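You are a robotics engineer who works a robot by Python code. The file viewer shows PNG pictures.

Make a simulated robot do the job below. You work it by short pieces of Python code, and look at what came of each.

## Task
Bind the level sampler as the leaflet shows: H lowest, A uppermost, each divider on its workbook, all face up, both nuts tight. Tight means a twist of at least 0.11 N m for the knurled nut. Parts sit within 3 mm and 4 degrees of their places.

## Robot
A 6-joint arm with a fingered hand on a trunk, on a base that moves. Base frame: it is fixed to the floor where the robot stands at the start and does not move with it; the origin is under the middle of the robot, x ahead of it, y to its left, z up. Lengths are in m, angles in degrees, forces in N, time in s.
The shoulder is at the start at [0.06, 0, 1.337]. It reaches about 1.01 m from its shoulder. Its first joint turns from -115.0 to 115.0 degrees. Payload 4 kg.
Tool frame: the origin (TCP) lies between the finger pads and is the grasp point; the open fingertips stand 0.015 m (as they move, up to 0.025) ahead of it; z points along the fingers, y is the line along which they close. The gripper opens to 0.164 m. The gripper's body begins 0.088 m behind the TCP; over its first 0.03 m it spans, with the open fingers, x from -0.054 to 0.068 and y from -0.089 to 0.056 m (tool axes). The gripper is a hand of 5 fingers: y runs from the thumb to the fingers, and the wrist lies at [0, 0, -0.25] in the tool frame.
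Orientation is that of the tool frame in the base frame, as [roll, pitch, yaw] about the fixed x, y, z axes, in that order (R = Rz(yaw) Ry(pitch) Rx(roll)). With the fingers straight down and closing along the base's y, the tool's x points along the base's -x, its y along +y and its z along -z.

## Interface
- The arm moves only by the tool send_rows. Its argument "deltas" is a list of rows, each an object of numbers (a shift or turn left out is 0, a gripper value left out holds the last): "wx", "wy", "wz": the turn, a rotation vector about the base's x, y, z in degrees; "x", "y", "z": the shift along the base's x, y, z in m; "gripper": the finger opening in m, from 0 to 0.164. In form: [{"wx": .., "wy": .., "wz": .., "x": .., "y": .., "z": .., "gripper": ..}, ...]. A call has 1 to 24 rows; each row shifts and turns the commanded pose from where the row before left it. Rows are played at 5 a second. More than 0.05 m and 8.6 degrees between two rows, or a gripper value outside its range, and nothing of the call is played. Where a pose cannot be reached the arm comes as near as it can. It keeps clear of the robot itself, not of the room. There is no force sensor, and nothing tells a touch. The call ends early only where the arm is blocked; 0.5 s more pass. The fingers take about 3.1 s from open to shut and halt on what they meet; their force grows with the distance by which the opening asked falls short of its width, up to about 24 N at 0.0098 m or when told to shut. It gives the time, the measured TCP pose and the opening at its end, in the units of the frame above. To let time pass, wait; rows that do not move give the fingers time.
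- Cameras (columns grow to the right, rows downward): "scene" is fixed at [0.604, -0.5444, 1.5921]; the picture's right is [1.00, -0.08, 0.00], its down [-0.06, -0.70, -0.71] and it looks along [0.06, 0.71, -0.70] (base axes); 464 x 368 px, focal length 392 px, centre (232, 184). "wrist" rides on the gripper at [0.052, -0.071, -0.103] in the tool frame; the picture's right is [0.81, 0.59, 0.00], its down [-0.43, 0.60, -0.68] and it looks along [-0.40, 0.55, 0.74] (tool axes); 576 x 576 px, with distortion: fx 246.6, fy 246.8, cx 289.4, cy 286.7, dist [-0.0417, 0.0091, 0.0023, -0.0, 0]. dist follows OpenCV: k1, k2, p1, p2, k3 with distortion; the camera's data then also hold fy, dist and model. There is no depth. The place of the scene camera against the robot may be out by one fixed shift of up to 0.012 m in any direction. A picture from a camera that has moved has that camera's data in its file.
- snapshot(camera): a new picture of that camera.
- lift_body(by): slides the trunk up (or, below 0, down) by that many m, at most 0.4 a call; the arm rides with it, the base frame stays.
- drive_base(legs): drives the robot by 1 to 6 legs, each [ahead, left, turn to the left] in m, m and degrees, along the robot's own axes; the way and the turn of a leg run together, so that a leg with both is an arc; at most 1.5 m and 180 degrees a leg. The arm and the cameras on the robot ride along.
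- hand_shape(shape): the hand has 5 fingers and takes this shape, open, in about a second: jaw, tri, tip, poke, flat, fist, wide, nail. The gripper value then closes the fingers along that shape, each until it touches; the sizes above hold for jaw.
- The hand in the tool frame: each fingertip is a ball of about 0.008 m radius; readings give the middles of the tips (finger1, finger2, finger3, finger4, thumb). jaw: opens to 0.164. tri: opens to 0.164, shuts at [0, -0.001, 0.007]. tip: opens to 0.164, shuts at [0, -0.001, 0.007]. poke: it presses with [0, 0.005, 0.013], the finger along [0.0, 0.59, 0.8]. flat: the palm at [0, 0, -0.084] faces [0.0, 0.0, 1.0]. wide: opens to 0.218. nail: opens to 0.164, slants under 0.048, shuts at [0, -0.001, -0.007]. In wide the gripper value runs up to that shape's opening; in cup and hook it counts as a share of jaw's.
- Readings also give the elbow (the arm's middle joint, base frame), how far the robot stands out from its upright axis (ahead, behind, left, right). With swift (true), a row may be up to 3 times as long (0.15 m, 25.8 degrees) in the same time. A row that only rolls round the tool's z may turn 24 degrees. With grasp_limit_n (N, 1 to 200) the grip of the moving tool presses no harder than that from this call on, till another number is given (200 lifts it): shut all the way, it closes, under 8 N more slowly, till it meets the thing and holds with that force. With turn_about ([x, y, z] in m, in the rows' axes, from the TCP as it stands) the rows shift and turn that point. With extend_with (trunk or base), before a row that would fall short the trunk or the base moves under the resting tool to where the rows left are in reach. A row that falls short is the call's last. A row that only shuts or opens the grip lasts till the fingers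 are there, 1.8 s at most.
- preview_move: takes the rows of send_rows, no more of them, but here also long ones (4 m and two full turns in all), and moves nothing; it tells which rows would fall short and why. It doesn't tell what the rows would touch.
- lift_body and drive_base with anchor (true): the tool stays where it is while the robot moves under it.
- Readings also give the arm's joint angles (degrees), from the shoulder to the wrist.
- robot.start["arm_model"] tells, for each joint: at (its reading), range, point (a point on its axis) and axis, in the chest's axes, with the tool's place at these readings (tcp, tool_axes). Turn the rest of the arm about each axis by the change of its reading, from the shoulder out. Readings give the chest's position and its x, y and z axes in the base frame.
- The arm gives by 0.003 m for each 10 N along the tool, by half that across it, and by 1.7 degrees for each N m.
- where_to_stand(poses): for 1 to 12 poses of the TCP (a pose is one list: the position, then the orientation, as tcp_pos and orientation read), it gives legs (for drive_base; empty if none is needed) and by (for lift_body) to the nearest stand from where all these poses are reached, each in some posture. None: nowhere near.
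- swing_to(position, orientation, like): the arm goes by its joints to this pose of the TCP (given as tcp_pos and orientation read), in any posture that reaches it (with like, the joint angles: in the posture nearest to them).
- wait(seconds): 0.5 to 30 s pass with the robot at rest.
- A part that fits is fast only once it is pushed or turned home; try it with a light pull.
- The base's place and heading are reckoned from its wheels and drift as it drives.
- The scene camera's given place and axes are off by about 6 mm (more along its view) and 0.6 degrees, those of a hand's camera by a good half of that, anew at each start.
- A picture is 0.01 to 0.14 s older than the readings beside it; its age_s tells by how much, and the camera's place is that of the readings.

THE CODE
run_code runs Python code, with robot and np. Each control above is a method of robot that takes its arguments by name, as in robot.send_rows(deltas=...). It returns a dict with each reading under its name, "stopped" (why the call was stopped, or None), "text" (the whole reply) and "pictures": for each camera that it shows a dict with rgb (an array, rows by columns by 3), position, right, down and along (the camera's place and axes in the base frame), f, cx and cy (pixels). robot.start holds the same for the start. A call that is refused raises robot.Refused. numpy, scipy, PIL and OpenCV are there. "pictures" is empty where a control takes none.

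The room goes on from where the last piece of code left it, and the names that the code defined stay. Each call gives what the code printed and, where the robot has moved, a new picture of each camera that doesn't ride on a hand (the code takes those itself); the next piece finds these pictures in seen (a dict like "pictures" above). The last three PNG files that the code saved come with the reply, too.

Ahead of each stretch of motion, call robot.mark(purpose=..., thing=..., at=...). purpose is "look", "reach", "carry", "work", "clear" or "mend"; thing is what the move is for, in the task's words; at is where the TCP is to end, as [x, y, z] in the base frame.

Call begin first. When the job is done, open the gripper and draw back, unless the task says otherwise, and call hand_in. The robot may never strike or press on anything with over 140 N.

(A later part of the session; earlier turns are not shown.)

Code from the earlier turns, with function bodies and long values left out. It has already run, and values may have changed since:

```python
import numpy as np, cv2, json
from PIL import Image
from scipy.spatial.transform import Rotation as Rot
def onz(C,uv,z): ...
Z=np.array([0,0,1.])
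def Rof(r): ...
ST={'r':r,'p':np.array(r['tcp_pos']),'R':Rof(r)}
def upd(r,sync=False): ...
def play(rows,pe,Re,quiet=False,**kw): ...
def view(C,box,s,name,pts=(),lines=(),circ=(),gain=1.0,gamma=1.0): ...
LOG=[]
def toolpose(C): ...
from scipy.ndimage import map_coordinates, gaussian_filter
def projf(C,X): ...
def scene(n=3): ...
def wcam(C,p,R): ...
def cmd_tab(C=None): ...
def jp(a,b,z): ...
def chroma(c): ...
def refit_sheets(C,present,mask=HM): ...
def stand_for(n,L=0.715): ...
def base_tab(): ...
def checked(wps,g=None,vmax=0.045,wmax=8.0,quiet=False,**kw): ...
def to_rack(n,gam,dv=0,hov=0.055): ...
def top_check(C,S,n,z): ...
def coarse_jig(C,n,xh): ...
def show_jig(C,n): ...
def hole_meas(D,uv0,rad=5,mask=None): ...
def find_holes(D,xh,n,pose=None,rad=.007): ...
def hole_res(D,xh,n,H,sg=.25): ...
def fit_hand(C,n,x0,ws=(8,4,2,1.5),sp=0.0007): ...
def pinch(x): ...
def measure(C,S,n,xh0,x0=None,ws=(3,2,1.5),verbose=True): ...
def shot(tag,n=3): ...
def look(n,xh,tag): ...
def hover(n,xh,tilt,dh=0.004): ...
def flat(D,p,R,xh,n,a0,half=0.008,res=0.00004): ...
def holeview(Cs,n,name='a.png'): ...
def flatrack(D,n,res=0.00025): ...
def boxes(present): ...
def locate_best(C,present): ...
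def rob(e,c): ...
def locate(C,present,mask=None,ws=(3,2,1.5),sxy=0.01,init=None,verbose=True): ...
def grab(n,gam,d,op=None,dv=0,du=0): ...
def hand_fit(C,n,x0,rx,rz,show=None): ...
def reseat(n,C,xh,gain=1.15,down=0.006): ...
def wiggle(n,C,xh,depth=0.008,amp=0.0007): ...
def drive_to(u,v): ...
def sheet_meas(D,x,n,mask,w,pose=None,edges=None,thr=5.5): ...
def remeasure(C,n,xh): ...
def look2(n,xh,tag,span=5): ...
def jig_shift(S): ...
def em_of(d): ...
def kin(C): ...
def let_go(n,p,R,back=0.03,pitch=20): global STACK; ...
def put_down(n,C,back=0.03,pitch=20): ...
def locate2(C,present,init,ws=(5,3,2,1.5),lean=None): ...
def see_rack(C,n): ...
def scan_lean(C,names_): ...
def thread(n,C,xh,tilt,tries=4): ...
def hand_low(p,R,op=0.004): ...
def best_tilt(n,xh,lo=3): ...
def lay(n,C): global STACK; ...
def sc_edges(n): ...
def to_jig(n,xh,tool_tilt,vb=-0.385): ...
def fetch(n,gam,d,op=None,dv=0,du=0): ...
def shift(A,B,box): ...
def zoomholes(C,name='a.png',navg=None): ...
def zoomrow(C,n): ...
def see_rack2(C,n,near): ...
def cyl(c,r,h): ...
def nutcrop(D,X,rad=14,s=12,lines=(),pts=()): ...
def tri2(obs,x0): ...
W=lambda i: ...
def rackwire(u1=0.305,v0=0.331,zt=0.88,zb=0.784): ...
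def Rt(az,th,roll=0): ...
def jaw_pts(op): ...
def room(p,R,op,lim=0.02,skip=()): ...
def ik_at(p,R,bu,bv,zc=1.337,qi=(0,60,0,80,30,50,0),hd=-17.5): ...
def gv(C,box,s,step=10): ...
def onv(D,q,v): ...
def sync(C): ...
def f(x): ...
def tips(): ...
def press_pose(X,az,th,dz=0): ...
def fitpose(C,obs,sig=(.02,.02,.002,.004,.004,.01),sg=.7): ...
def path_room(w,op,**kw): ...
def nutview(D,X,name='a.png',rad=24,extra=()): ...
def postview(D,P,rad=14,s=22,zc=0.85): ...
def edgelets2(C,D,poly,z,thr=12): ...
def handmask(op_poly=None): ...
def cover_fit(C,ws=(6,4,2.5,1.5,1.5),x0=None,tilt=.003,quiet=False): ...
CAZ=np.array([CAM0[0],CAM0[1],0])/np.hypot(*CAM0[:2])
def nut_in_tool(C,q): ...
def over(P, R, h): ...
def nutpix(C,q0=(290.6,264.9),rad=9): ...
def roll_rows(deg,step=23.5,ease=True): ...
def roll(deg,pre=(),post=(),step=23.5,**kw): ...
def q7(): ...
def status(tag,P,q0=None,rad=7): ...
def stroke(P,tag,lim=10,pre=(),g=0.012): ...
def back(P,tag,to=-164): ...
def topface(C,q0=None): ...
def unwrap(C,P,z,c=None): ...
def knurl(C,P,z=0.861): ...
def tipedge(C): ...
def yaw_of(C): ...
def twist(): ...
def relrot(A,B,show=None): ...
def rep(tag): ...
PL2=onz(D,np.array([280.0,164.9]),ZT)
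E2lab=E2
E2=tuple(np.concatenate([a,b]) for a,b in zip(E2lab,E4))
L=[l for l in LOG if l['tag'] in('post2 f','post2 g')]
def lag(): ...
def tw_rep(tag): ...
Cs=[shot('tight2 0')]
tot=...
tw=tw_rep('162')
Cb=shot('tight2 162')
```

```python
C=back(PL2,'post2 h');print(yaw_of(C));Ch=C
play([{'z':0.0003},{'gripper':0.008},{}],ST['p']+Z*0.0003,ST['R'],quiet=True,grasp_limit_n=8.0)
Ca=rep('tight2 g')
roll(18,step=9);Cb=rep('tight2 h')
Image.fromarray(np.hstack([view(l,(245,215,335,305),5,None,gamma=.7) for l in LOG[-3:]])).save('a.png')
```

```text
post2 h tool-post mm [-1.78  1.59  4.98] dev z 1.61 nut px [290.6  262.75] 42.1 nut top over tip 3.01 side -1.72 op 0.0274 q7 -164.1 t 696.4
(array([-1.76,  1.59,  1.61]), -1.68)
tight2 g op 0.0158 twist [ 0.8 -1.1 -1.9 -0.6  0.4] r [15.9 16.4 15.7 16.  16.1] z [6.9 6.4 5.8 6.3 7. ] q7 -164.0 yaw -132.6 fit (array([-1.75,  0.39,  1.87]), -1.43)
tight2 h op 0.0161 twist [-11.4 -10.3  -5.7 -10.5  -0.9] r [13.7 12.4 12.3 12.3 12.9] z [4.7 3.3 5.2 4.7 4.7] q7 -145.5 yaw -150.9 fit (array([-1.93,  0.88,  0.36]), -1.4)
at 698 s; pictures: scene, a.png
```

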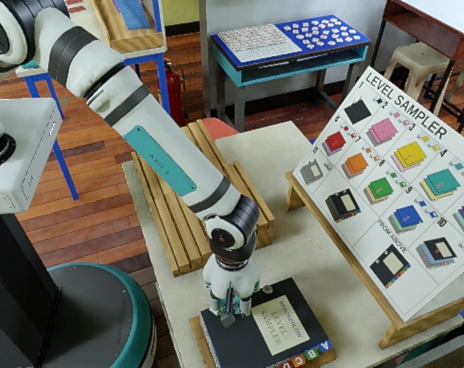

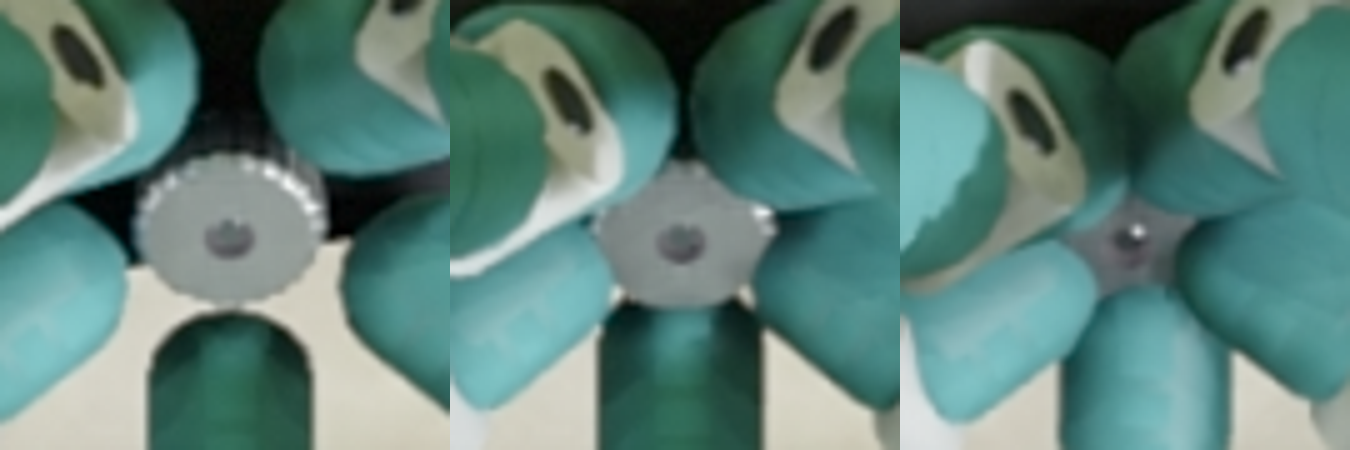

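```python
Eboth=E2;E2=E2lab
for l in [x for x in LOG if x['tag'] in('post2 b','post2 c','post2 d','post2 e','post2 f','post2 g','post2 h','tight2 g','tight2 h')]:
    x=cover_fit(l,ws=(6,4,3,2,1.5,1.5),tilt=.002,quiet=True);x=cover_fit(l,ws=(3,2,1.5),x0=x,tilt=.002);print('   ',l['tag'],np.round(np.degrees(Rot.from_matrix(l['cmd'][1].T@Rof(l['r'])).as_rotvec()),2))
view(wcam(Cb,*Cb['pose']),(0,0,576,400),2.2,'a.png',pts=[E2[0][::10]],lines=[jp([-.105,.105,.105,-.105,-.105],[.012,.012,-.136,-.136,.012],0.85)])
S=scene();S0=[x for x in LOG if x['tag']=='post2 a'][0]['S'];Image.fromarray(np.hstack([view(s,(180,262,350,368),4.2,None,lines=[jp([-.105,.105,.105,-.105,-.105],[.012,.012,-.136,-.136,.012],0.85)]) for s in(S0,S)])).save('b.png')
```

```text
cover fit 1132 med 0.11 mm [ 0.    0.   -0.05] deg [-0.04 -0.13  0.  ]
    post2 b [-0.2   0.1  -0.19]
cover fit 1068 med 0.11 mm [-0.36 -0.42  1.11] deg [-0.05 -0.16 -0.01]
    post2 c [-0.1   0.1  -0.18]
cover fit 1050 med 0.12 mm [-0.37 -0.31  0.84] deg [-0.01 -0.33 -0.08]
    post2 d [-0.2  -0.3  -0.28]
cover fit 1034 med 0.12 mm [-0.16  1.17  1.11] deg [-0.19 -0.06 -1.69]
    post2 e [-0.    0.1   0.12]
cover fit 1032 med 0.12 mm [-1.06  1.4   0.95] deg [-0.01 -0.28 -1.4 ]
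    post2 f [-0.1  -0.1  -0.38]
cover fit 1034 med 0.12 mm [-1.37  0.98  0.75] deg [-0.19 -0.37 -0.92]
    post2 g [ 0.3  -0.3  -0.48]
cover fit 1033 med 0.12 mm [-1.74  1.59  1.49] deg [-0.25 -0.15 -1.68]
    post2 h [ 0.1   0.1  -0.18]
cover fit 1037 med 0.12 mm [-1.74  0.4   1.78] deg [-0.29 -0.09 -1.43]
    tight2 g [ 0.1   0.2  -0.18]
cover fit 980 med 0.14 mm [-2.05  0.88  0.64] deg [-0.34 -0.02 -1.41]
    tight2 h [0.2  0.2  0.12]
at 698 s; pictures: a.png, b.png
```

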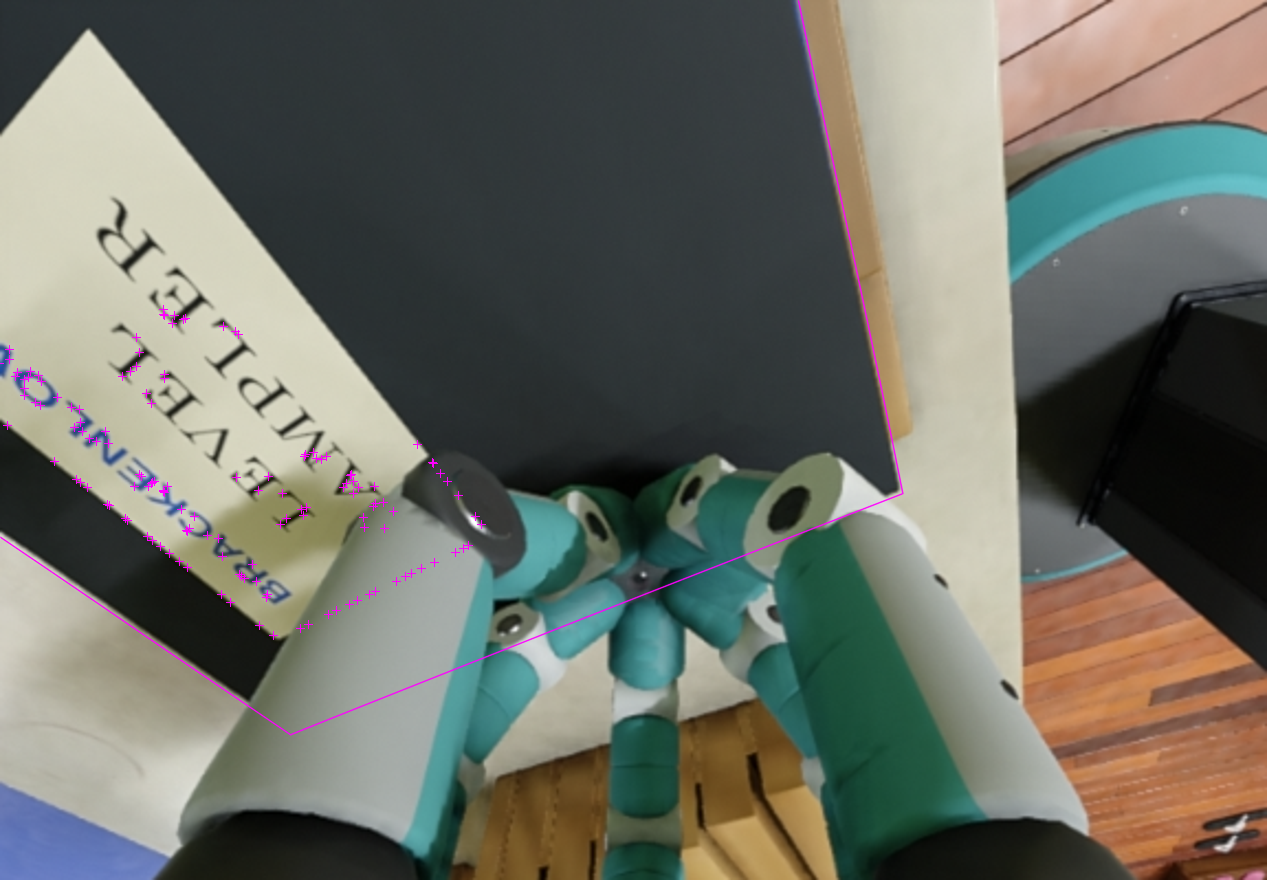

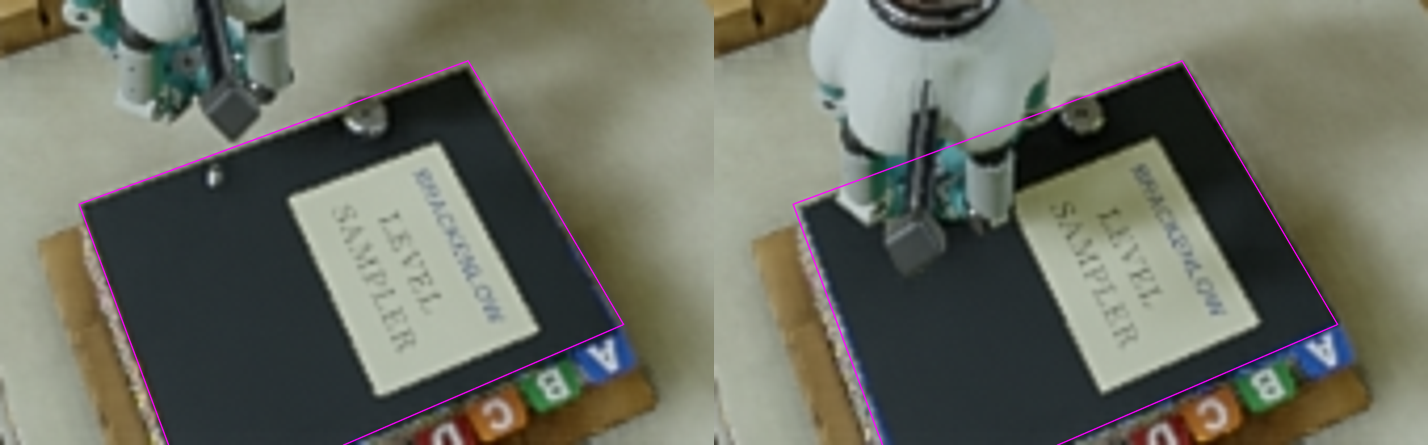

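```python
play([{},{}],ST['p'],ST['R'],quiet=True,grasp_limit_n=4.0);tw_rep('eased');Cc=shot('tight2 i');Cc['pose']=Cb['pose'];print(relrot(Cb,Cc))
roll(14,step=7);tw_rep('14 more');Cd=shot('tight2 j');cover_fit(Cd,ws=(6,4,3,2,1.5,1.5),x0=Cb['x'],tilt=.002)
Image.fromarray(np.hstack([view(l,(245,215,335,305),5,None,gamma=.7) for l in LOG[-3:]])).save('a.png')
```

```text
eased op 0.0158 twist [ -8.   -6.7 -11.1 -10.5  -4.6] r [14.8 12.1 13.6 12.3 13.8] z [5.8 5.1 5.3 4.7 6. ] q7 -145.7 lag 0.02 tcp z 0.8609
{'room': (160, [-0.12, 0.09, -0.09], [0.035, -0.021, 0.057], 0.09), 'book': (137, [-0.08, -0.15, 0.09], [-0.009, -0.011, 0.029], 0.03)}
14 more op 0.0157 twist [ -5.2  -6.7 -11.1  -5.3  -4.6] r [14.7 12.1 13.6 12.7 13.8] z [6.  5.1 5.3 5.4 6. ] q7 -131.9 lag 0.02 tcp z 0.8613
cover fit 795 med 0.13 mm [-2.34  1.1   1.15] deg [-0.49 -0.26 -1.26]
at 700 s; pictures: scene, a.png
```

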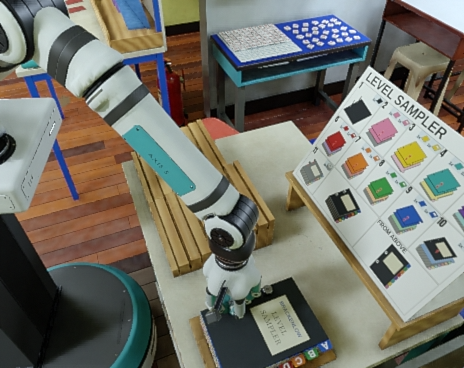

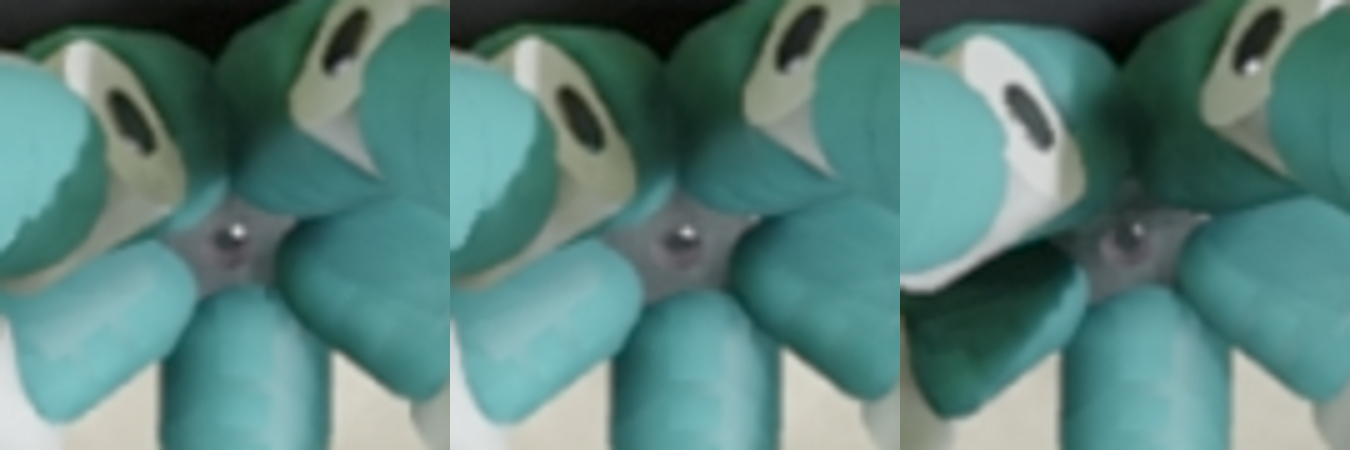

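```python
play([{'gripper':0.028},{},{},{}],ST['p'],ST['R'],quiet=True);tw_rep('open');Ce=shot('tight2 k');cover_fit(Ce,ws=(4,3,2,1.5,1.5),x0=Cd['x'],tilt=.002);Ce['q'],s=nutpix(Ce,(290.6,262.5),5)
print(relrot(Cd,Ce))
def room_pose(C):  # orientation from the reading, so that the cover's own turn does not count
    D=dict(C);D['pose']=(C['pose'][0],cmd_tab(C)[1]);return D
def knurl2(C,z=0.8605):
    c0=C['q'];D=wcam(C,C['pose'][0],cmd_tab(C)[1]);c=onz(D,c0,z);a=cmd_tab(C)[1]@CAZ;a0=np.degrees(np.arctan2(a[1],a[0]));th=a0+np.arange(-75,75,.5);out=[]
    for r,dz in((.0096,-.0005),(.0098,-.0008),(.01,-.003)):
        q=projf(D,c+np.stack([r*np.cos(np.radians(th)),r*np.sin(np.radians(th)),0*th+dz],1));g=map_coordinates(C['rgb'].mean(2)**.6,[q[:,1],q[:,0]],order=3);g=g-gaussian_filter(g,14);w=np.hanning(len(th))
        F=(g*w*np.exp(-24j*np.radians(th))).sum()/w.sum();out.append((round(float(-np.degrees(np.angle(F))/24)%15,1),round(float(abs(F)),2)))
    return out
L=[x for x in LOG if x['tag'] in('post2 d','post2 e','post2 f','post2 g','post2 h','tight2 k')]
for l in L: print(l['tag'],knurl2(l))
Image.fromarray(np.hstack([view(l,(268,235,314,282),12,None,gamma=.7) for l in L[-2:]])).save('a.png')
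```

```text
open op 0.0286 twist [ 0.2 -0.3 -1.9  0.4 -1. ] r [21.5 21.6 20.9 22.1 21.9] z [6.  5.7 7.1 5.9 6.1] q7 -131.9 lag 0.02 tcp z 0.8614
cover fit 785 med 0.14 mm [-2.17  1.03  1.25] deg [-0.48 -0.32 -1.36]
{'room': (120, [-0.01, -0.18, -0.01], [-0.03, 0.005, -0.066], 0.26), 'book': (94, [0.09, -0.09, 0.03], [-0.035, -0.091, -0.076], 0.11)}
post2 d [(8.8, 0.2), (9.7, 0.37), (5.7, 0.21)]
post2 e [(1.4, 0.3), (2.4, 0.49), (0.2, 0.35)]
post2 f [(12.7, 0.35), (13.4, 0.62), (10.1, 0.26)]
post2 g [(2.7, 0.53), (2.8, 0.76), (0.1, 0.29)]
post2 h [(13.4, 0.42), (13.9, 0.51), (11.4, 0.26)]
tight2 k [(3.2, 0.24), (1.7, 0.3), (14.6, 0.29)]
at 702 s; pictures: scene, a.png
```

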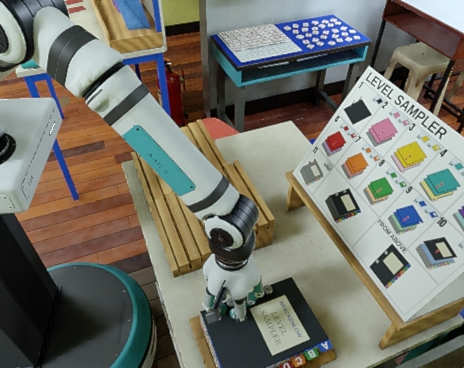

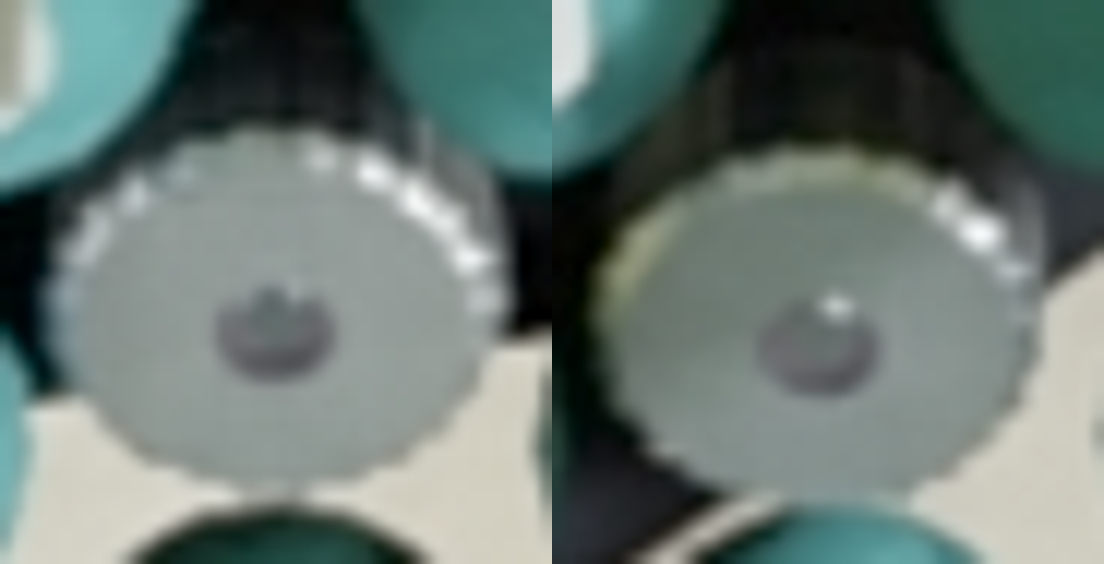

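```python
def tighten(tag,deg,lim=200,g=0.005,dz=0.0,step=7.5,xfit=None):
    play([{'gripper':g,'z':dz},{},{},{}] if dz else [{'gripper':g},{},{}],ST['p']+Z*dz,ST['R'],quiet=True,grasp_limit_n=lim);tw_rep(' closed')
    roll(deg,step=step);tw_rep(' turned');A=shot(tag+' on');cover_fit(A,ws=(6,4,3,2,1.5,1.5),x0=xfit,tilt=.002,quiet=True)
    play([{'gripper':0.028},{},{}],ST['p'],ST['R'],quiet=True);B=shot(tag+' off');cover_fit(B,ws=(4,3,2,1.5,1.5),x0=A['x'],tilt=.002);B['q'],s=nutpix(B,(290.6,262.5),5)
    print(' spring-back',relrot(A,B));print(' knurl',knurl2(B),B['q'],twist()[1]);return A,B
A,B=tighten('tight2 l',22,xfit=Ce['x'])
Image.fromarray(np.hstack([view(l,(245,215,335,305),5,None,gamma=.7) for l in (Ce,A,B)])).save('a.png');view(B,(0,0,576,480),1.6,'b.png');
```

```text
closed op 0.0149 twist [-1.1 -0.5 -3.7  1.6  1.9] r [13.4 12.4 12.9 12.5 11.8] z [5.2 4.8 6.3 5.1 5. ] q7 -131.9 lag 0.02 tcp z 0.8609
 turned op 0.0141 twist [-14.6 -19.7 -22.  -12.9   1.9] r [13.2 13.  12.8 11.2 11.8] z [6.6 5.5 5.4 5.3 5. ] q7 -110.0 lag -0.08 tcp z 0.8615
cover fit 264 med 0.19 mm [-2.12  1.97  1.91] deg [-0.   -0.01 -1.36]
 spring-back {'room': (138, [-1.21, 0.37, -0.06], [0.032, 0.119, -0.05], 0.83), 'book': (115, [-0.85, 0.3, -0.15], [0.038, 0.204, -0.123], 0.74)}
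 knurl [(6.4, 0.73), (7.0, 0.64), (0.0, 0.1)] [289.85 264.25] [16.7 15.8 16.4 16.6 17. ]
at 707 s; pictures: scene, a.png, b.png
```

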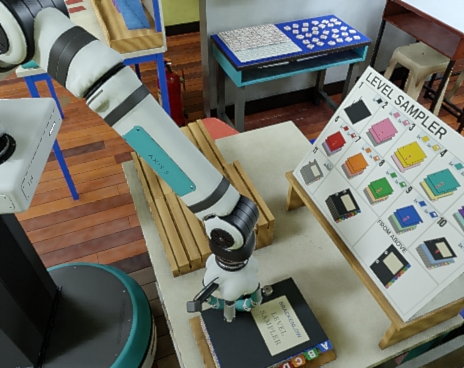

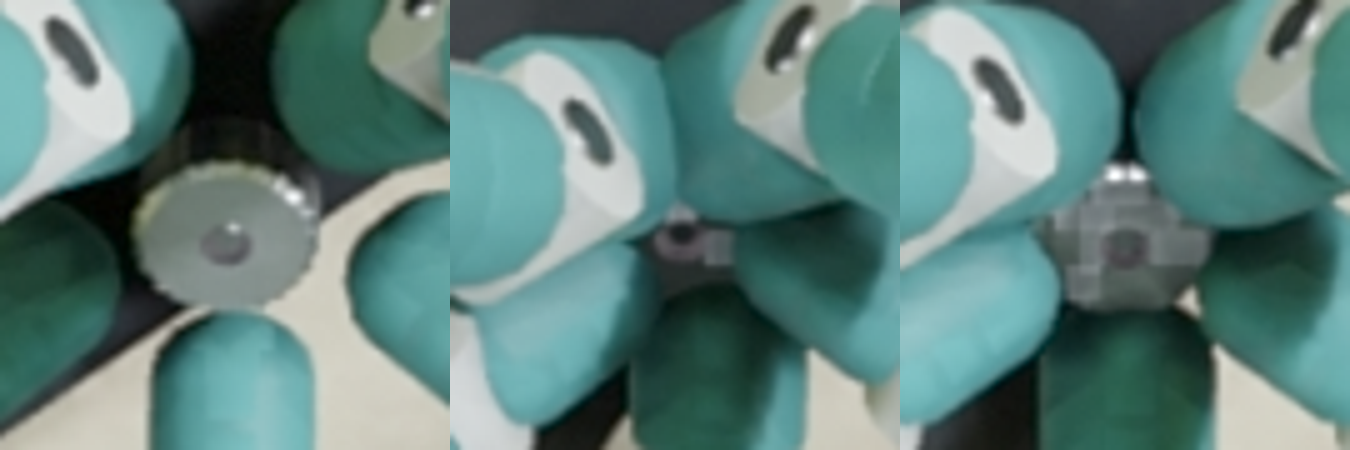

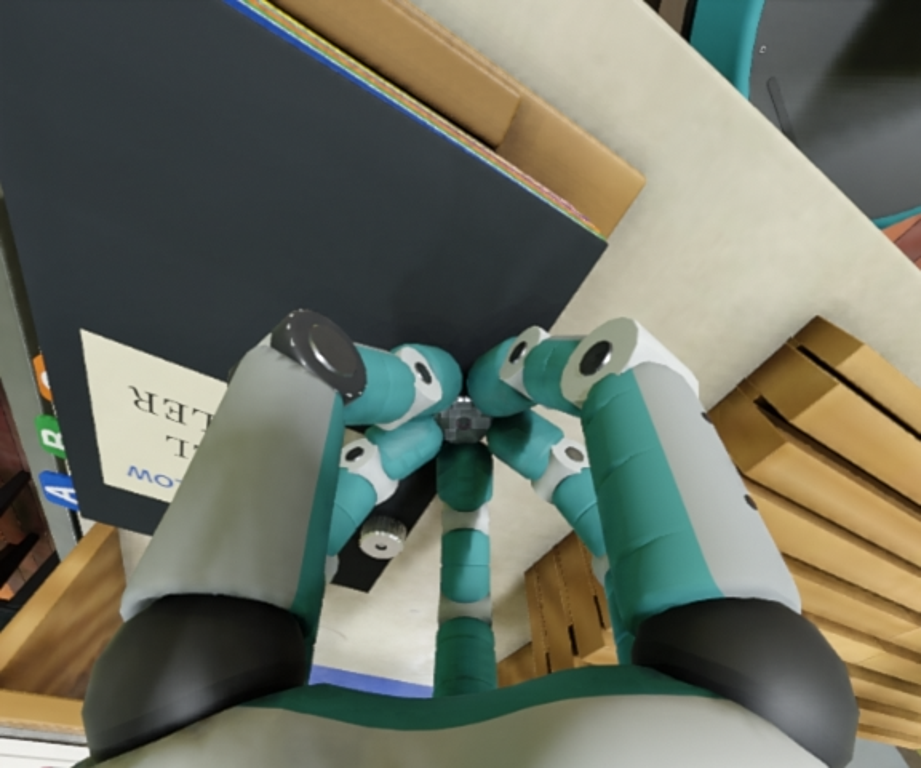

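```python
import inspect
C=shot('look');
from PIL import Image
Image.fromarray(np.clip(C['rgb'],0,255).astype(np.uint8)).resize((1152,1152),Image.LANCZOS).save('w.png')
S=robot.snapshot(camera='scene');Image.fromarray(S['pictures']['scene']['rgb']).resize((1392,1104),Image.LANCZOS).save('s.png')
print(S['fingertips'] if 'fingertips' in S else S.keys())
print([ (i,c['tag']) for i,c in enumerate(LOG)][-40:])
```

```text
dict_keys(['stopped', 'text', 'taken', 'pictures'])
[(195, 'post1 s5 end'), (196, 'post1 h2'), (197, 'tight1 a'), (198, 'tight1 b'), (199, 'tight1 c'), (200, 'tight1 d'), (201, 'tight1 e'), (202, 'tight1 f'), (203, 'tight1 g'), (204, 'tight1 h'), (205, 'tight1 i'), (206, 'tight1 j'), (207, 'leave1'), (208, 'nut2 a'), (209, 'nut2 b'), (210, 'nut2 c'), (211, 'nut2 d'), (212, 'nut2 e'), (213, 'post2 a'), (214, 'post2 b'), (215, 'post2 c'), (216, 'post2 d'), (217, 'post2 s2 end'), (218, 'post2 e'), (219, 'post2 s3 end'), (220, 'post2 f'), (221, 'post2 s4 end'), (222, 'post2 g'), (223, 'tight2 0'), (224, 'tight2 138'), (225, 'tight2 162'), (226, 'post2 h'), (227, 'tight2 g'), (228, 'tight2 h'), (229, 'tight2 i'), (230, 'tight2 j'), (231, 'tight2 k'), (232, 'tight2 l on'), (233, 'tight2 l off'), (234, 'look')]
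at 707 s; pictures: w.png, s.png
```

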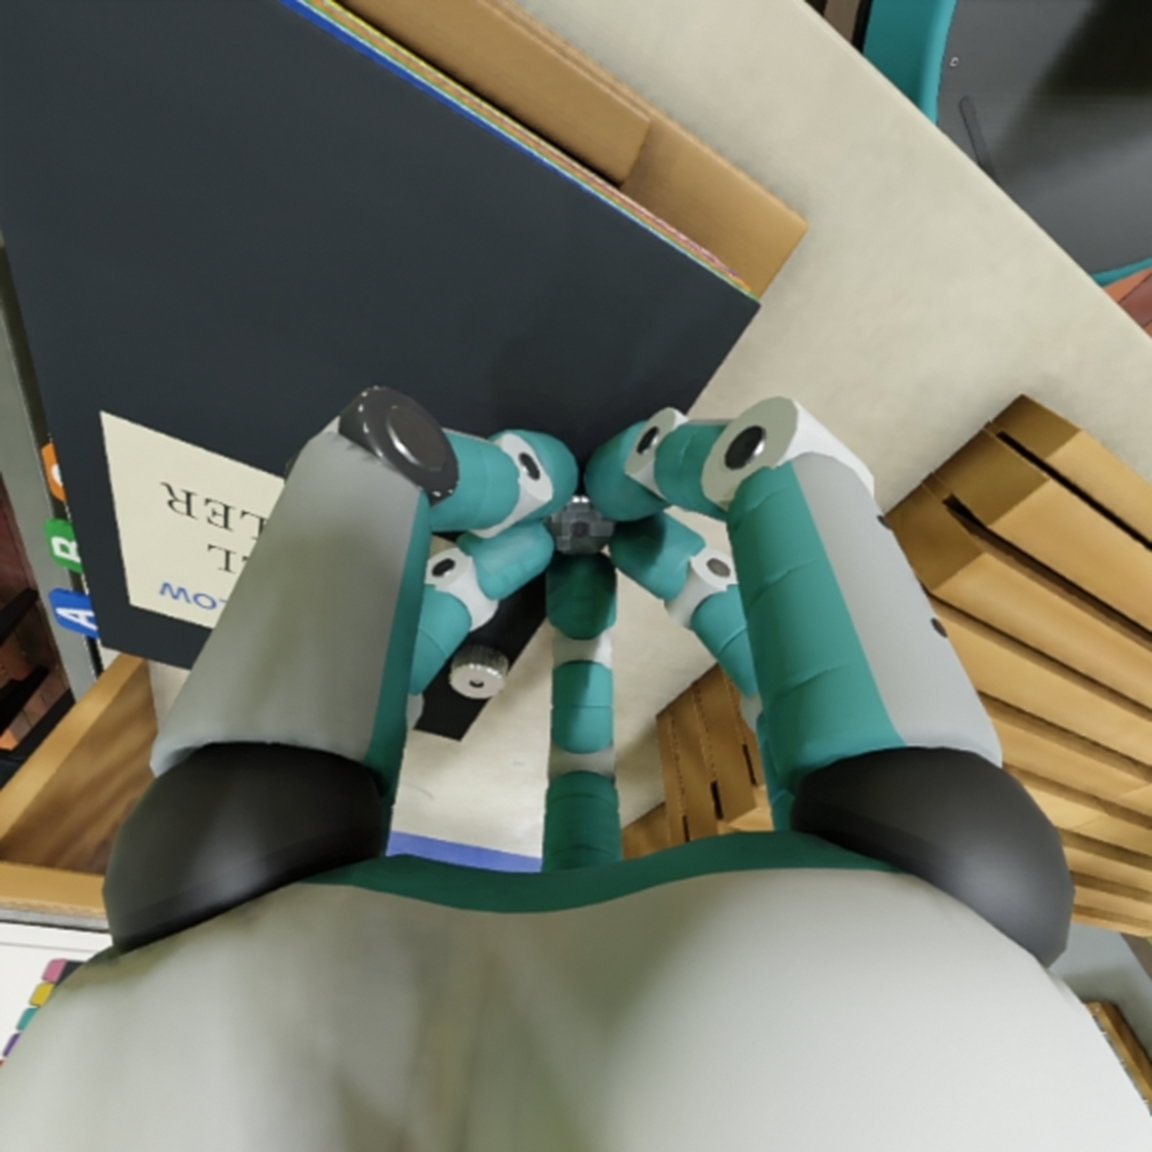

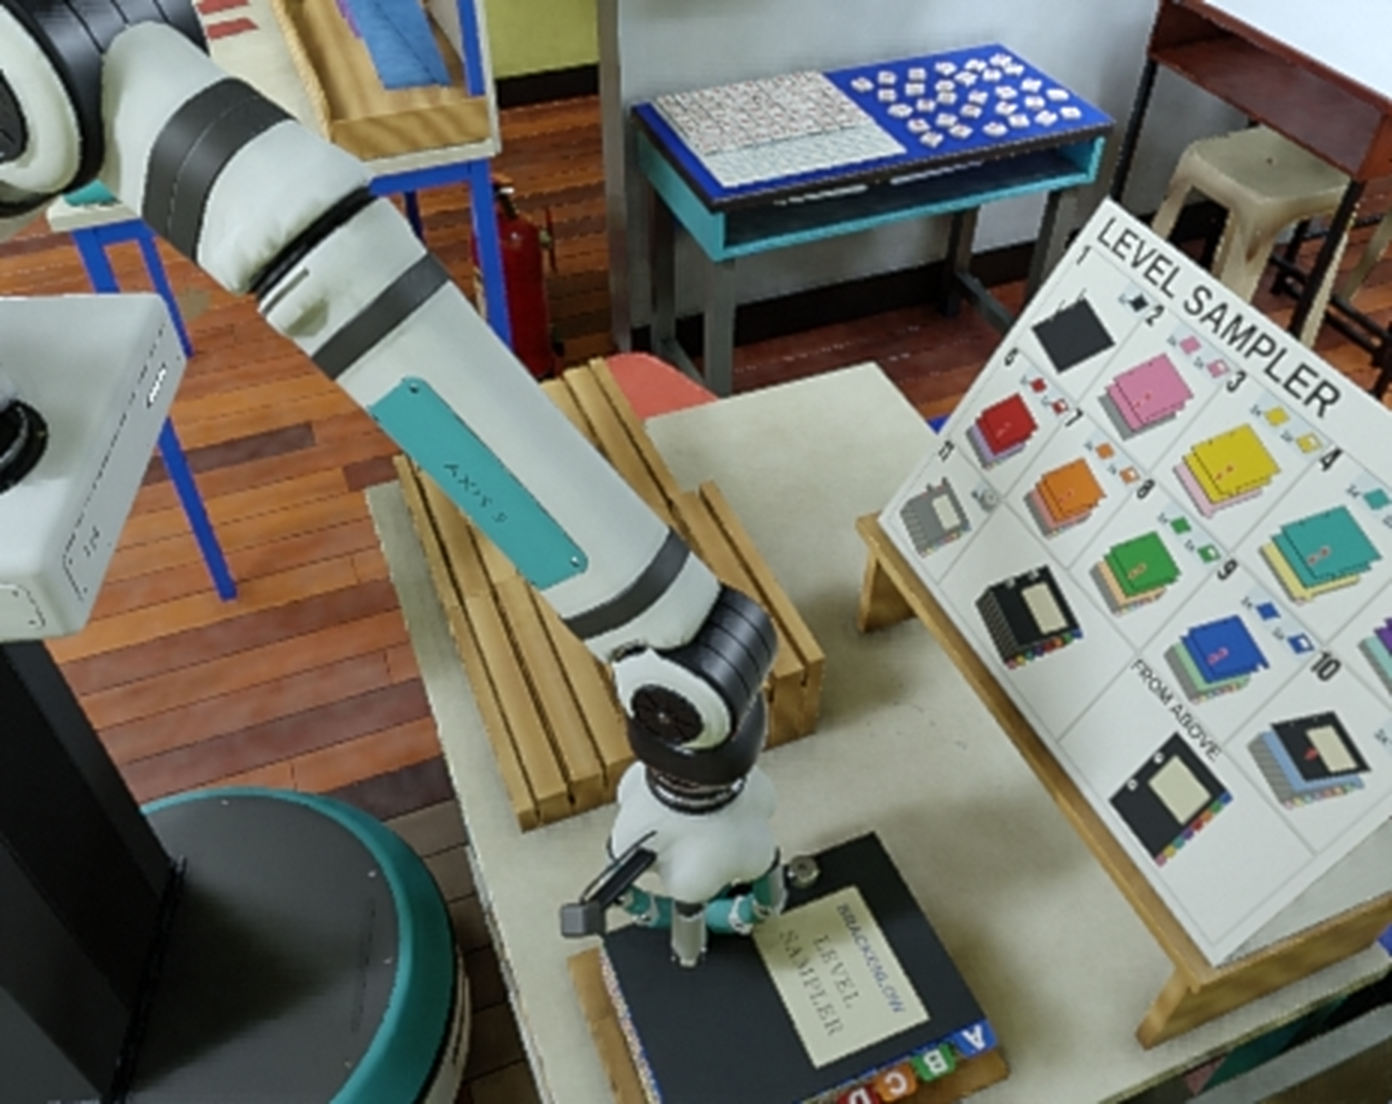

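```python
def twr(r):
    T=np.array(r['fingertips']);az=np.degrees(np.arctan2(T[:,1],T[:,0]));return np.round((az-np.array([-18,54,126,198,-90])+180)%360-180,1),np.round(np.hypot(*T[:,:2].T)*1e3,1),np.round(T[:,2]*1e3,1)
for i in list(range(195,207))+list(range(221,235)):
    c=LOG[i];r=c['r'];t=twr(r)
    print(i,c['tag'],'t',r['time_s'],'op',r['opening'],'q7',r['joint angles'][6],'z',r['tcp_pos'][2],'tw',t[0],'r',t[1],'z',t[2])
print(relrot(LOG[232],LOG[233]));print(relrot(LOG[232],LOG[234]))
```

```text
195 post1 s5 end t 607.2 op 0.0182 q7 164.1 z 0.8673 tw [13.   9.  -0.7  1.4 -3. ] r [11.5 11.9 11.8 12.9 11.4] z [3.4 3.8 3.5 3.9 3.5]
196 post1 h2 t 611.5 op 0.0266 q7 -164.4 z 0.8629 tw [-2.  -2.6  1.3  1.3 -1. ] r [20.2 21.6 21.8 21.5 22.1] z [7.5 6.8 7.3 6.1 7.2]
197 tight1 a t 612.3 op 0.0115 q7 -164.2 z 0.8625 tw [-0.2 -1.1  0.4 -1.1  2.1] r [16.  15.4 16.  16.2 16.1] z [7.2 8.4 7.8 7.2 8.3]
198 tight1 b t 614.0 op 0.016 q7 -127.6 z 0.86 tw [-22.6 -23.  -20.5 -19.4   1.4] r [12.  11.1 11.6 12.4 12.3] z [3.8 4.6 3.7 4.5 3.2]
199 tight1 c t 615.5 op 0.0284 q7 -127.1 z 0.86 tw [-13.7 -14.9 -10.6 -12.9  -2.5] r [17.5 17.3 17.3 18.  18.1] z [3.7 3.1 3.8 5.  3.5]
200 tight1 d t 616.5 op 0.0159 q7 -126.9 z 0.8605 tw [-0.4 -0.5 -0.1 -1.9 -1.2] r [14.9 13.9 14.3 14.1 14.7] z [5.8 6.1 6.2 6.1 7.1]
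201 tight1 e t 618.3 op 0.0154 q7 -65.7 z 0.8564 tw [-49.5 -57.1 -54.6 -47.6  -1.7] r [10.2  9.2 11.6 12.8 10. ] z [2.5 2.1 2.2 2.9 3.9]
202 tight1 f t 620.0 op 0.0311 q7 -66.6 z 0.8685 tw [ 2.1 -0.1 -2.1 -0.9 -0.5] r [23.3 23.3 23.5 22.8 24.1] z [6.4 6.5 6.3 6.  6. ]
203 tight1 g t 622.0 op 0.0139 q7 -66.6 z 0.8613 tw [-0.9 -1.7  2.   1.5  0. ] r [14.8 13.4 15.1 15.  13.7] z [6.  5.4 6.5 6.2 6.2]
204 tight1 h t 623.1 op 0.0136 q7 -46.9 z 0.8613 tw [-11.  -10.9  -9.8  -6.2   1.3] r [14.9 12.9 14.  14.2 13.2] z [6.4 5.4 5.5 6.1 5.7]
205 tight1 i t 624.3 op 0.0141 q7 -31.1 z 0.8631 tw [28.7  5.8 -7.1 -0.8  1.9] r [15.1 12.7 14.1 14.5 15.2] z [5.4 5.9 5.6 7.1 6. ]
206 tight1 j t 626.2 op 0.0333 q7 -30.7 z 0.8624 tw [ 0.2  2.8  0.9 -1.5 -2.3] r [15.  14.2 14.6 18.3 17.8] z [2.1 2.6 2.2 3.8 3. ]
221 post2 s4 end t 683.9 op 0.0171 q7 164.5 z 0.8613 tw [ 0.1 -3.1  1.2  2.  -0.9] r [13.3 12.4 13.1 12.6 12.4] z [4.9 4.8 4.6 4.8 4.2]
222 post2 g t 688.5 op 0.0281 q7 -164.4 z 0.8615 tw [ 1.6  0.6 -0.8  2.2 -0.3] r [21.3 20.4 21.2 21.4 21.6] z [5.8 6.3 6.1 6.4 5.9]
223 tight2 0 t 691.0 op 0.0164 q7 -53.7 z 0.8609 tw [-2.3  0.1 -1.9 -0.5  0. ] r [11.8 12.5 12.  12.3 12.9] z [3.9 5.6 4.4 5.  5.5]
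224 tight2 138 t 692.1 op 0.0164 q7 -25.7 z 0.8608 tw [-7.  -5.6 -7.5 -3.1  0. ] r [12.8 11.9 11.7 12.4 12.9] z [4.6 4.8 5.4 4.  5.5]
225 tight2 162 t 693.3 op 0.0161 q7 -1.8 z 0.8608 tw [-13.2 -14.5  -2.8  -5.8   0. ] r [11.  12.6 12.4 13.3 12.9] z [4.  5.2 4.7 4.6 5.5]
226 post2 h t 696.4 op 0.0274 q7 -164.1 z 0.8608 tw [ 0.5 -0.4 -1.8 -1.2 -1.4] r [20.7 19.9 20.7 20.4 21.2] z [5.7 5.2 5.8 6.2 5.7]
227 tight2 g t 697.4 op 0.0158 q7 -164.0 z 0.8627 tw [ 0.8 -1.1 -1.9 -0.6  0.4] r [15.9 16.4 15.7 16.  16.1] z [6.9 6.4 5.8 6.3 7. ]
228 tight2 h t 698.5 op 0.0161 q7 -145.5 z 0.8607 tw [-11.4 -10.3  -5.7 -10.5  -0.9] r [13.7 12.4 12.3 12.3 12.9] z [4.7 3.3 5.2 4.7 4.7]
229 tight2 i t 699.4 op 0.0158 q7 -145.7 z 0.8609 tw [ -8.   -6.7 -11.1 -10.5  -4.6] r [14.8 12.1 13.6 12.3 13.8] z [5.8 5.1 5.3 4.7 6. ]
230 tight2 j t 700.4 op 0.0157 q7 -131.9 z 0.8613 tw [ -5.2  -6.7 -11.1  -5.3  -4.6] r [14.7 12.1 13.6 12.7 13.8] z [6.  5.1 5.3 5.4 6. ]
231 tight2 k t 702.2 op 0.0286 q7 -131.9 z 0.8614 tw [ 0.2 -0.3 -1.9  0.4 -1. ] r [21.5 21.6 20.9 22.1 21.9] z [6.  5.7 7.1 5.9 6.1]
232 tight2 l on t 704.6 op 0.0141 q7 -110.0 z 0.8615 tw [-14.6 -19.7 -22.  -12.9   1.9] r [13.2 13.  12.8 11.2 11.8] z [6.6 5.5 5.4 5.3 5. ]
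233 tight2 l off t 706.5 op 0.0274 q7 -109.9 z 0.8615 tw [ 1.6 -0.  -3.2 -1.2 -0.3] r [16.7 15.8 16.4 16.6 17. ] z [4.4 4.4 2.7 4.2 5.3]
234 look t 706.5 op 0.0274 q7 -109.9 z 0.8615 tw [ 1.6 -0.  -3.2 -1.2 -0.3] r [16.7 15.8 16.4 16.6 17. ] z [4.4 4.4 2.7 4.2 5.3]
{'room': (138, [-1.21, 0.37, -0.06], [0.032, 0.119, -0.05], 0.83), 'book': (115, [-0.85, 0.3, -0.15], [0.038, 0.204, -0.123], 0.74)}
{'room': (140, [-1.51, 2.08, -1.61], [0.071, -0.02, -0.136], 0.85), 'book': (117, [-1.03, 0.87, 2.38], [0.735, 0.378, -0.316], 0.69)}
at 707 s; pictures: none, as the robot has not moved
```

```python
for i in list(range(207,221)):
    c=LOG[i];r=c['r'];t=twr(r)
    print(i,c['tag'],'t',r['time_s'],'op',r['opening'],'q7',r['joint angles'][6],'z',r['tcp_pos'][2],'tw',t[0],'r',t[1],'z',t[2])
from PIL import ImageDraw
def crop(c,box=(240,205,345,310),s=5,gam=.7):
    a=np.clip(c['rgb'],0,255)/255.;a=(a**gam*255).astype(np.uint8)
    im=Image.fromarray(a).crop(box).resize(((box[2]-box[0])*s,(box[3]-box[1])*s),Image.LANCZOS);d=ImageDraw.Draw(im);d.text((4,4),c['tag'],fill=(255,255,0))
    p,R=cmd_tab(c);D=wcam(c,p,R);T=np.array(c['r']['fingertips']);uv=projf(D,p+T@R.T)
    for q,t in zip(uv,T):
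        x,y=(q[0]+.5-box[0])*s,(q[1]+.5-box[1])*s;rr=.008*247/np.linalg.norm(t-np.array([.052,-.071,-.103]))*s
        d.ellipse([x-rr,y-rr,x+rr,y+rr],outline=(255,0,0))
    return im
ids=[231,227,228,232,233,213]
W=Image.new('RGB',(525*3,525*2))
for k,i in enumerate(ids): W.paste(crop(LOG[i]),(525*(k%3),525*(k//3)))
W.save('c.png')
```

```text
207 leave1 t 629.3 op 0.0366 q7 -110.6 z 1.1289 tw [-0.6  3.1 -1.3 -1.1 -0.9] r [26.1 26.9 27.2 26.8 25.5] z [7.4 5.5 6.8 6.7 7.3]
208 nut2 a t 636.6 op 0.0366 q7 -110.4 z 0.9419 tw [-0.6  3.1 -1.3 -1.1 -0.9] r [26.1 26.9 27.2 26.8 25.5] z [7.4 5.5 6.8 6.7 7.3]
209 nut2 b t 638.4 op 0.0366 q7 -109.4 z 0.8823 tw [-0.6  3.1 -1.3 -1.1 -0.9] r [26.1 26.9 27.2 26.8 25.5] z [7.4 5.5 6.8 6.7 7.3]
210 nut2 c t 640.2 op 0.0366 q7 -109.6 z 0.8137 tw [-0.6  3.1 -1.3 -1.1 -0.9] r [26.1 26.9 27.2 26.8 25.5] z [7.4 5.5 6.8 6.7 7.3]
211 nut2 d t 641.6 op 0.028 q7 -109.6 z 0.7954 tw [-1.6  1.9  0.2 -1.3 -1. ] r [22.4 22.1 22.5 22.2 22. ] z [6.5 7.1 6.8 7.2 7.3]
212 nut2 e t 644.7 op 0.0185 q7 -110.0 z 0.8548 tw [2.  1.7 0.9 2.9 1.2] r [14.9 14.9 15.  14.9 14.7] z [5.4 4.8 6.7 6.7 5.8]
213 post2 a t 649.3 op 0.0179 q7 -157.6 z 0.8907 tw [2.  1.7 0.9 2.9 1.2] r [14.9 14.9 15.  14.9 14.7] z [5.4 4.8 6.7 6.7 5.8]
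214 post2 b t 651.2 op 0.0178 q7 -160.7 z 0.8719 tw [2.  0.9 0.9 2.9 1.2] r [14.9 14.8 15.  14.9 14.7] z [5.4 6.2 6.7 6.7 5.8]
215 post2 c t 652.7 op 0.0179 q7 -160.8 z 0.8637 tw [-1.7  0.6  0.9  2.9  1.2] r [14.5 15.2 15.  14.9 14.7] z [4.4 5.1 6.7 6.7 5.8]
216 post2 d t 660.8 op 0.0266 q7 -164.3 z 0.8648 tw [ 2.4  1.1 -2.3 -1.9 -0.8] r [20.9 20.6 20.6 20.5 21. ] z [6.3 7.1 6.2 7.1 7. ]
217 post2 s2 end t 665.3 op 0.0152 q7 164.9 z 0.8604 tw [ 2.4  1.1  2.7 -4.   0. ] r [13.4 12.1 13.4 12.8 13. ] z [5.  4.6 4.9 4.9 5.4]
218 post2 e t 670.3 op 0.0279 q7 -164.2 z 0.8623 tw [-0.6 -3.1  1.3 -1.4 -0.5] r [20.7 22.  21.1 21.  21.8] z [6.2 6.2 5.3 7.2 6. ]
219 post2 s3 end t 674.7 op 0.0154 q7 163.4 z 0.8614 tw [-0.2 -5.  -0.1  2.7 -3.1] r [14.1 13.3 12.5 12.2 12.8] z [4.9 6.2 5.2 5.5 5.6]
220 post2 f t 679.3 op 0.0281 q7 -164.3 z 0.8617 tw [-4.6 -1.9 -0.4 -0.5  0.8] r [21.3 21.7 20.4 22.3 21.6] z [5.9 5.7 5.  6.2 6.4]
at 707 s; pictures: c.png
```

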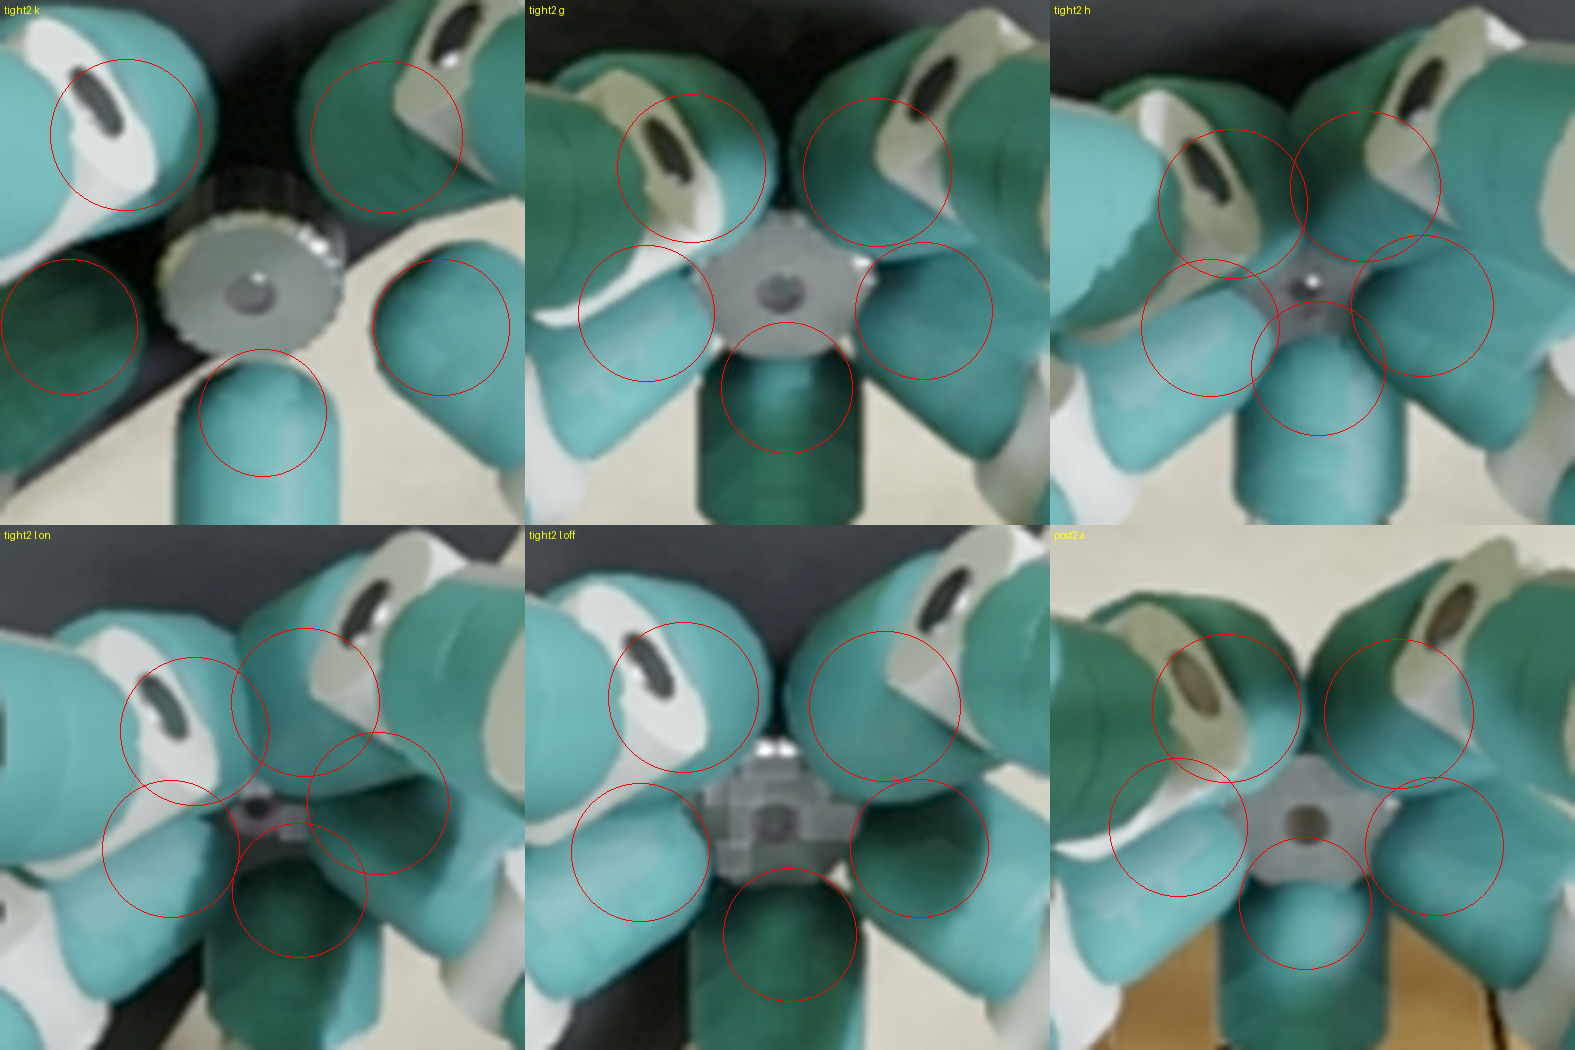

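```python
robot.mark(purpose='work',thing='knurled nut (far)',at=ST['p'].round(4).tolist())
r=robot.wait(seconds=1.0);upd(r);tw_rep('rest')
B=shot('tight2 m');cover_fit(B,ws=(4,3,2,1.5,1.5),x0=LOG[233]['x'],tilt=.002);B['q'],s=nutpix(B,(290.6,262.5),5)
print(B['q'],s,knurl2(B))
for i in (226,231):
    c=LOG[i]
    if 'pose' not in c: cover_fit(c,tilt=.002)
    if 'q' not in c: c['q'],s=nutpix(c,(290.6,262.5),5)
    print(c['tag'],c['q'],knurl2(c))
print(relrot(LOG[232],B))
print('tool x in table',cmd_tab(B)[1][:,0].round(2),'tool y',cmd_tab(B)[1][:,1].round(2))
W=Image.new('RGB',(525*3,525))
for k,c in enumerate([LOG[226],LOG[231],B]): W.paste(crop(c),(525*k,0))
W.save('c.png')
```

```text
rest op 0.0282 twist [-1.1  0.9  0.7 -1.7  0. ] r [22.3 22.1 21.4 21.4 21.7] z [6.4 6.4 6.4 6.4 5.2] q7 -109.9 lag 0.02 tcp z 0.862
cover fit 256 med 0.18 mm [-2.57  1.84  2.78] deg [-0.   -0.01 -1.3 ]
[289.6  264.25] 36.1 [(5.2, 0.55), (6.0, 0.57), (7.5, 0.55)]
post2 h [290.6  262.75] [(13.4, 0.42), (13.9, 0.51), (11.4, 0.26)]
tight2 k [290.1 264.5] [(3.2, 0.24), (1.7, 0.3), (14.6, 0.29)]
{'room': (141, [-1.58, 1.9, -1.0], [0.103, -0.151, -0.065], 0.65), 'book': (122, [-0.07, -0.29, -0.29], [-0.025, 0.193, -0.135], 0.75)}
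tool x in table [-0.9   0.43  0.  ] tool y [0.43 0.9  0.  ]
at 708 s; pictures: scene, c.png
```

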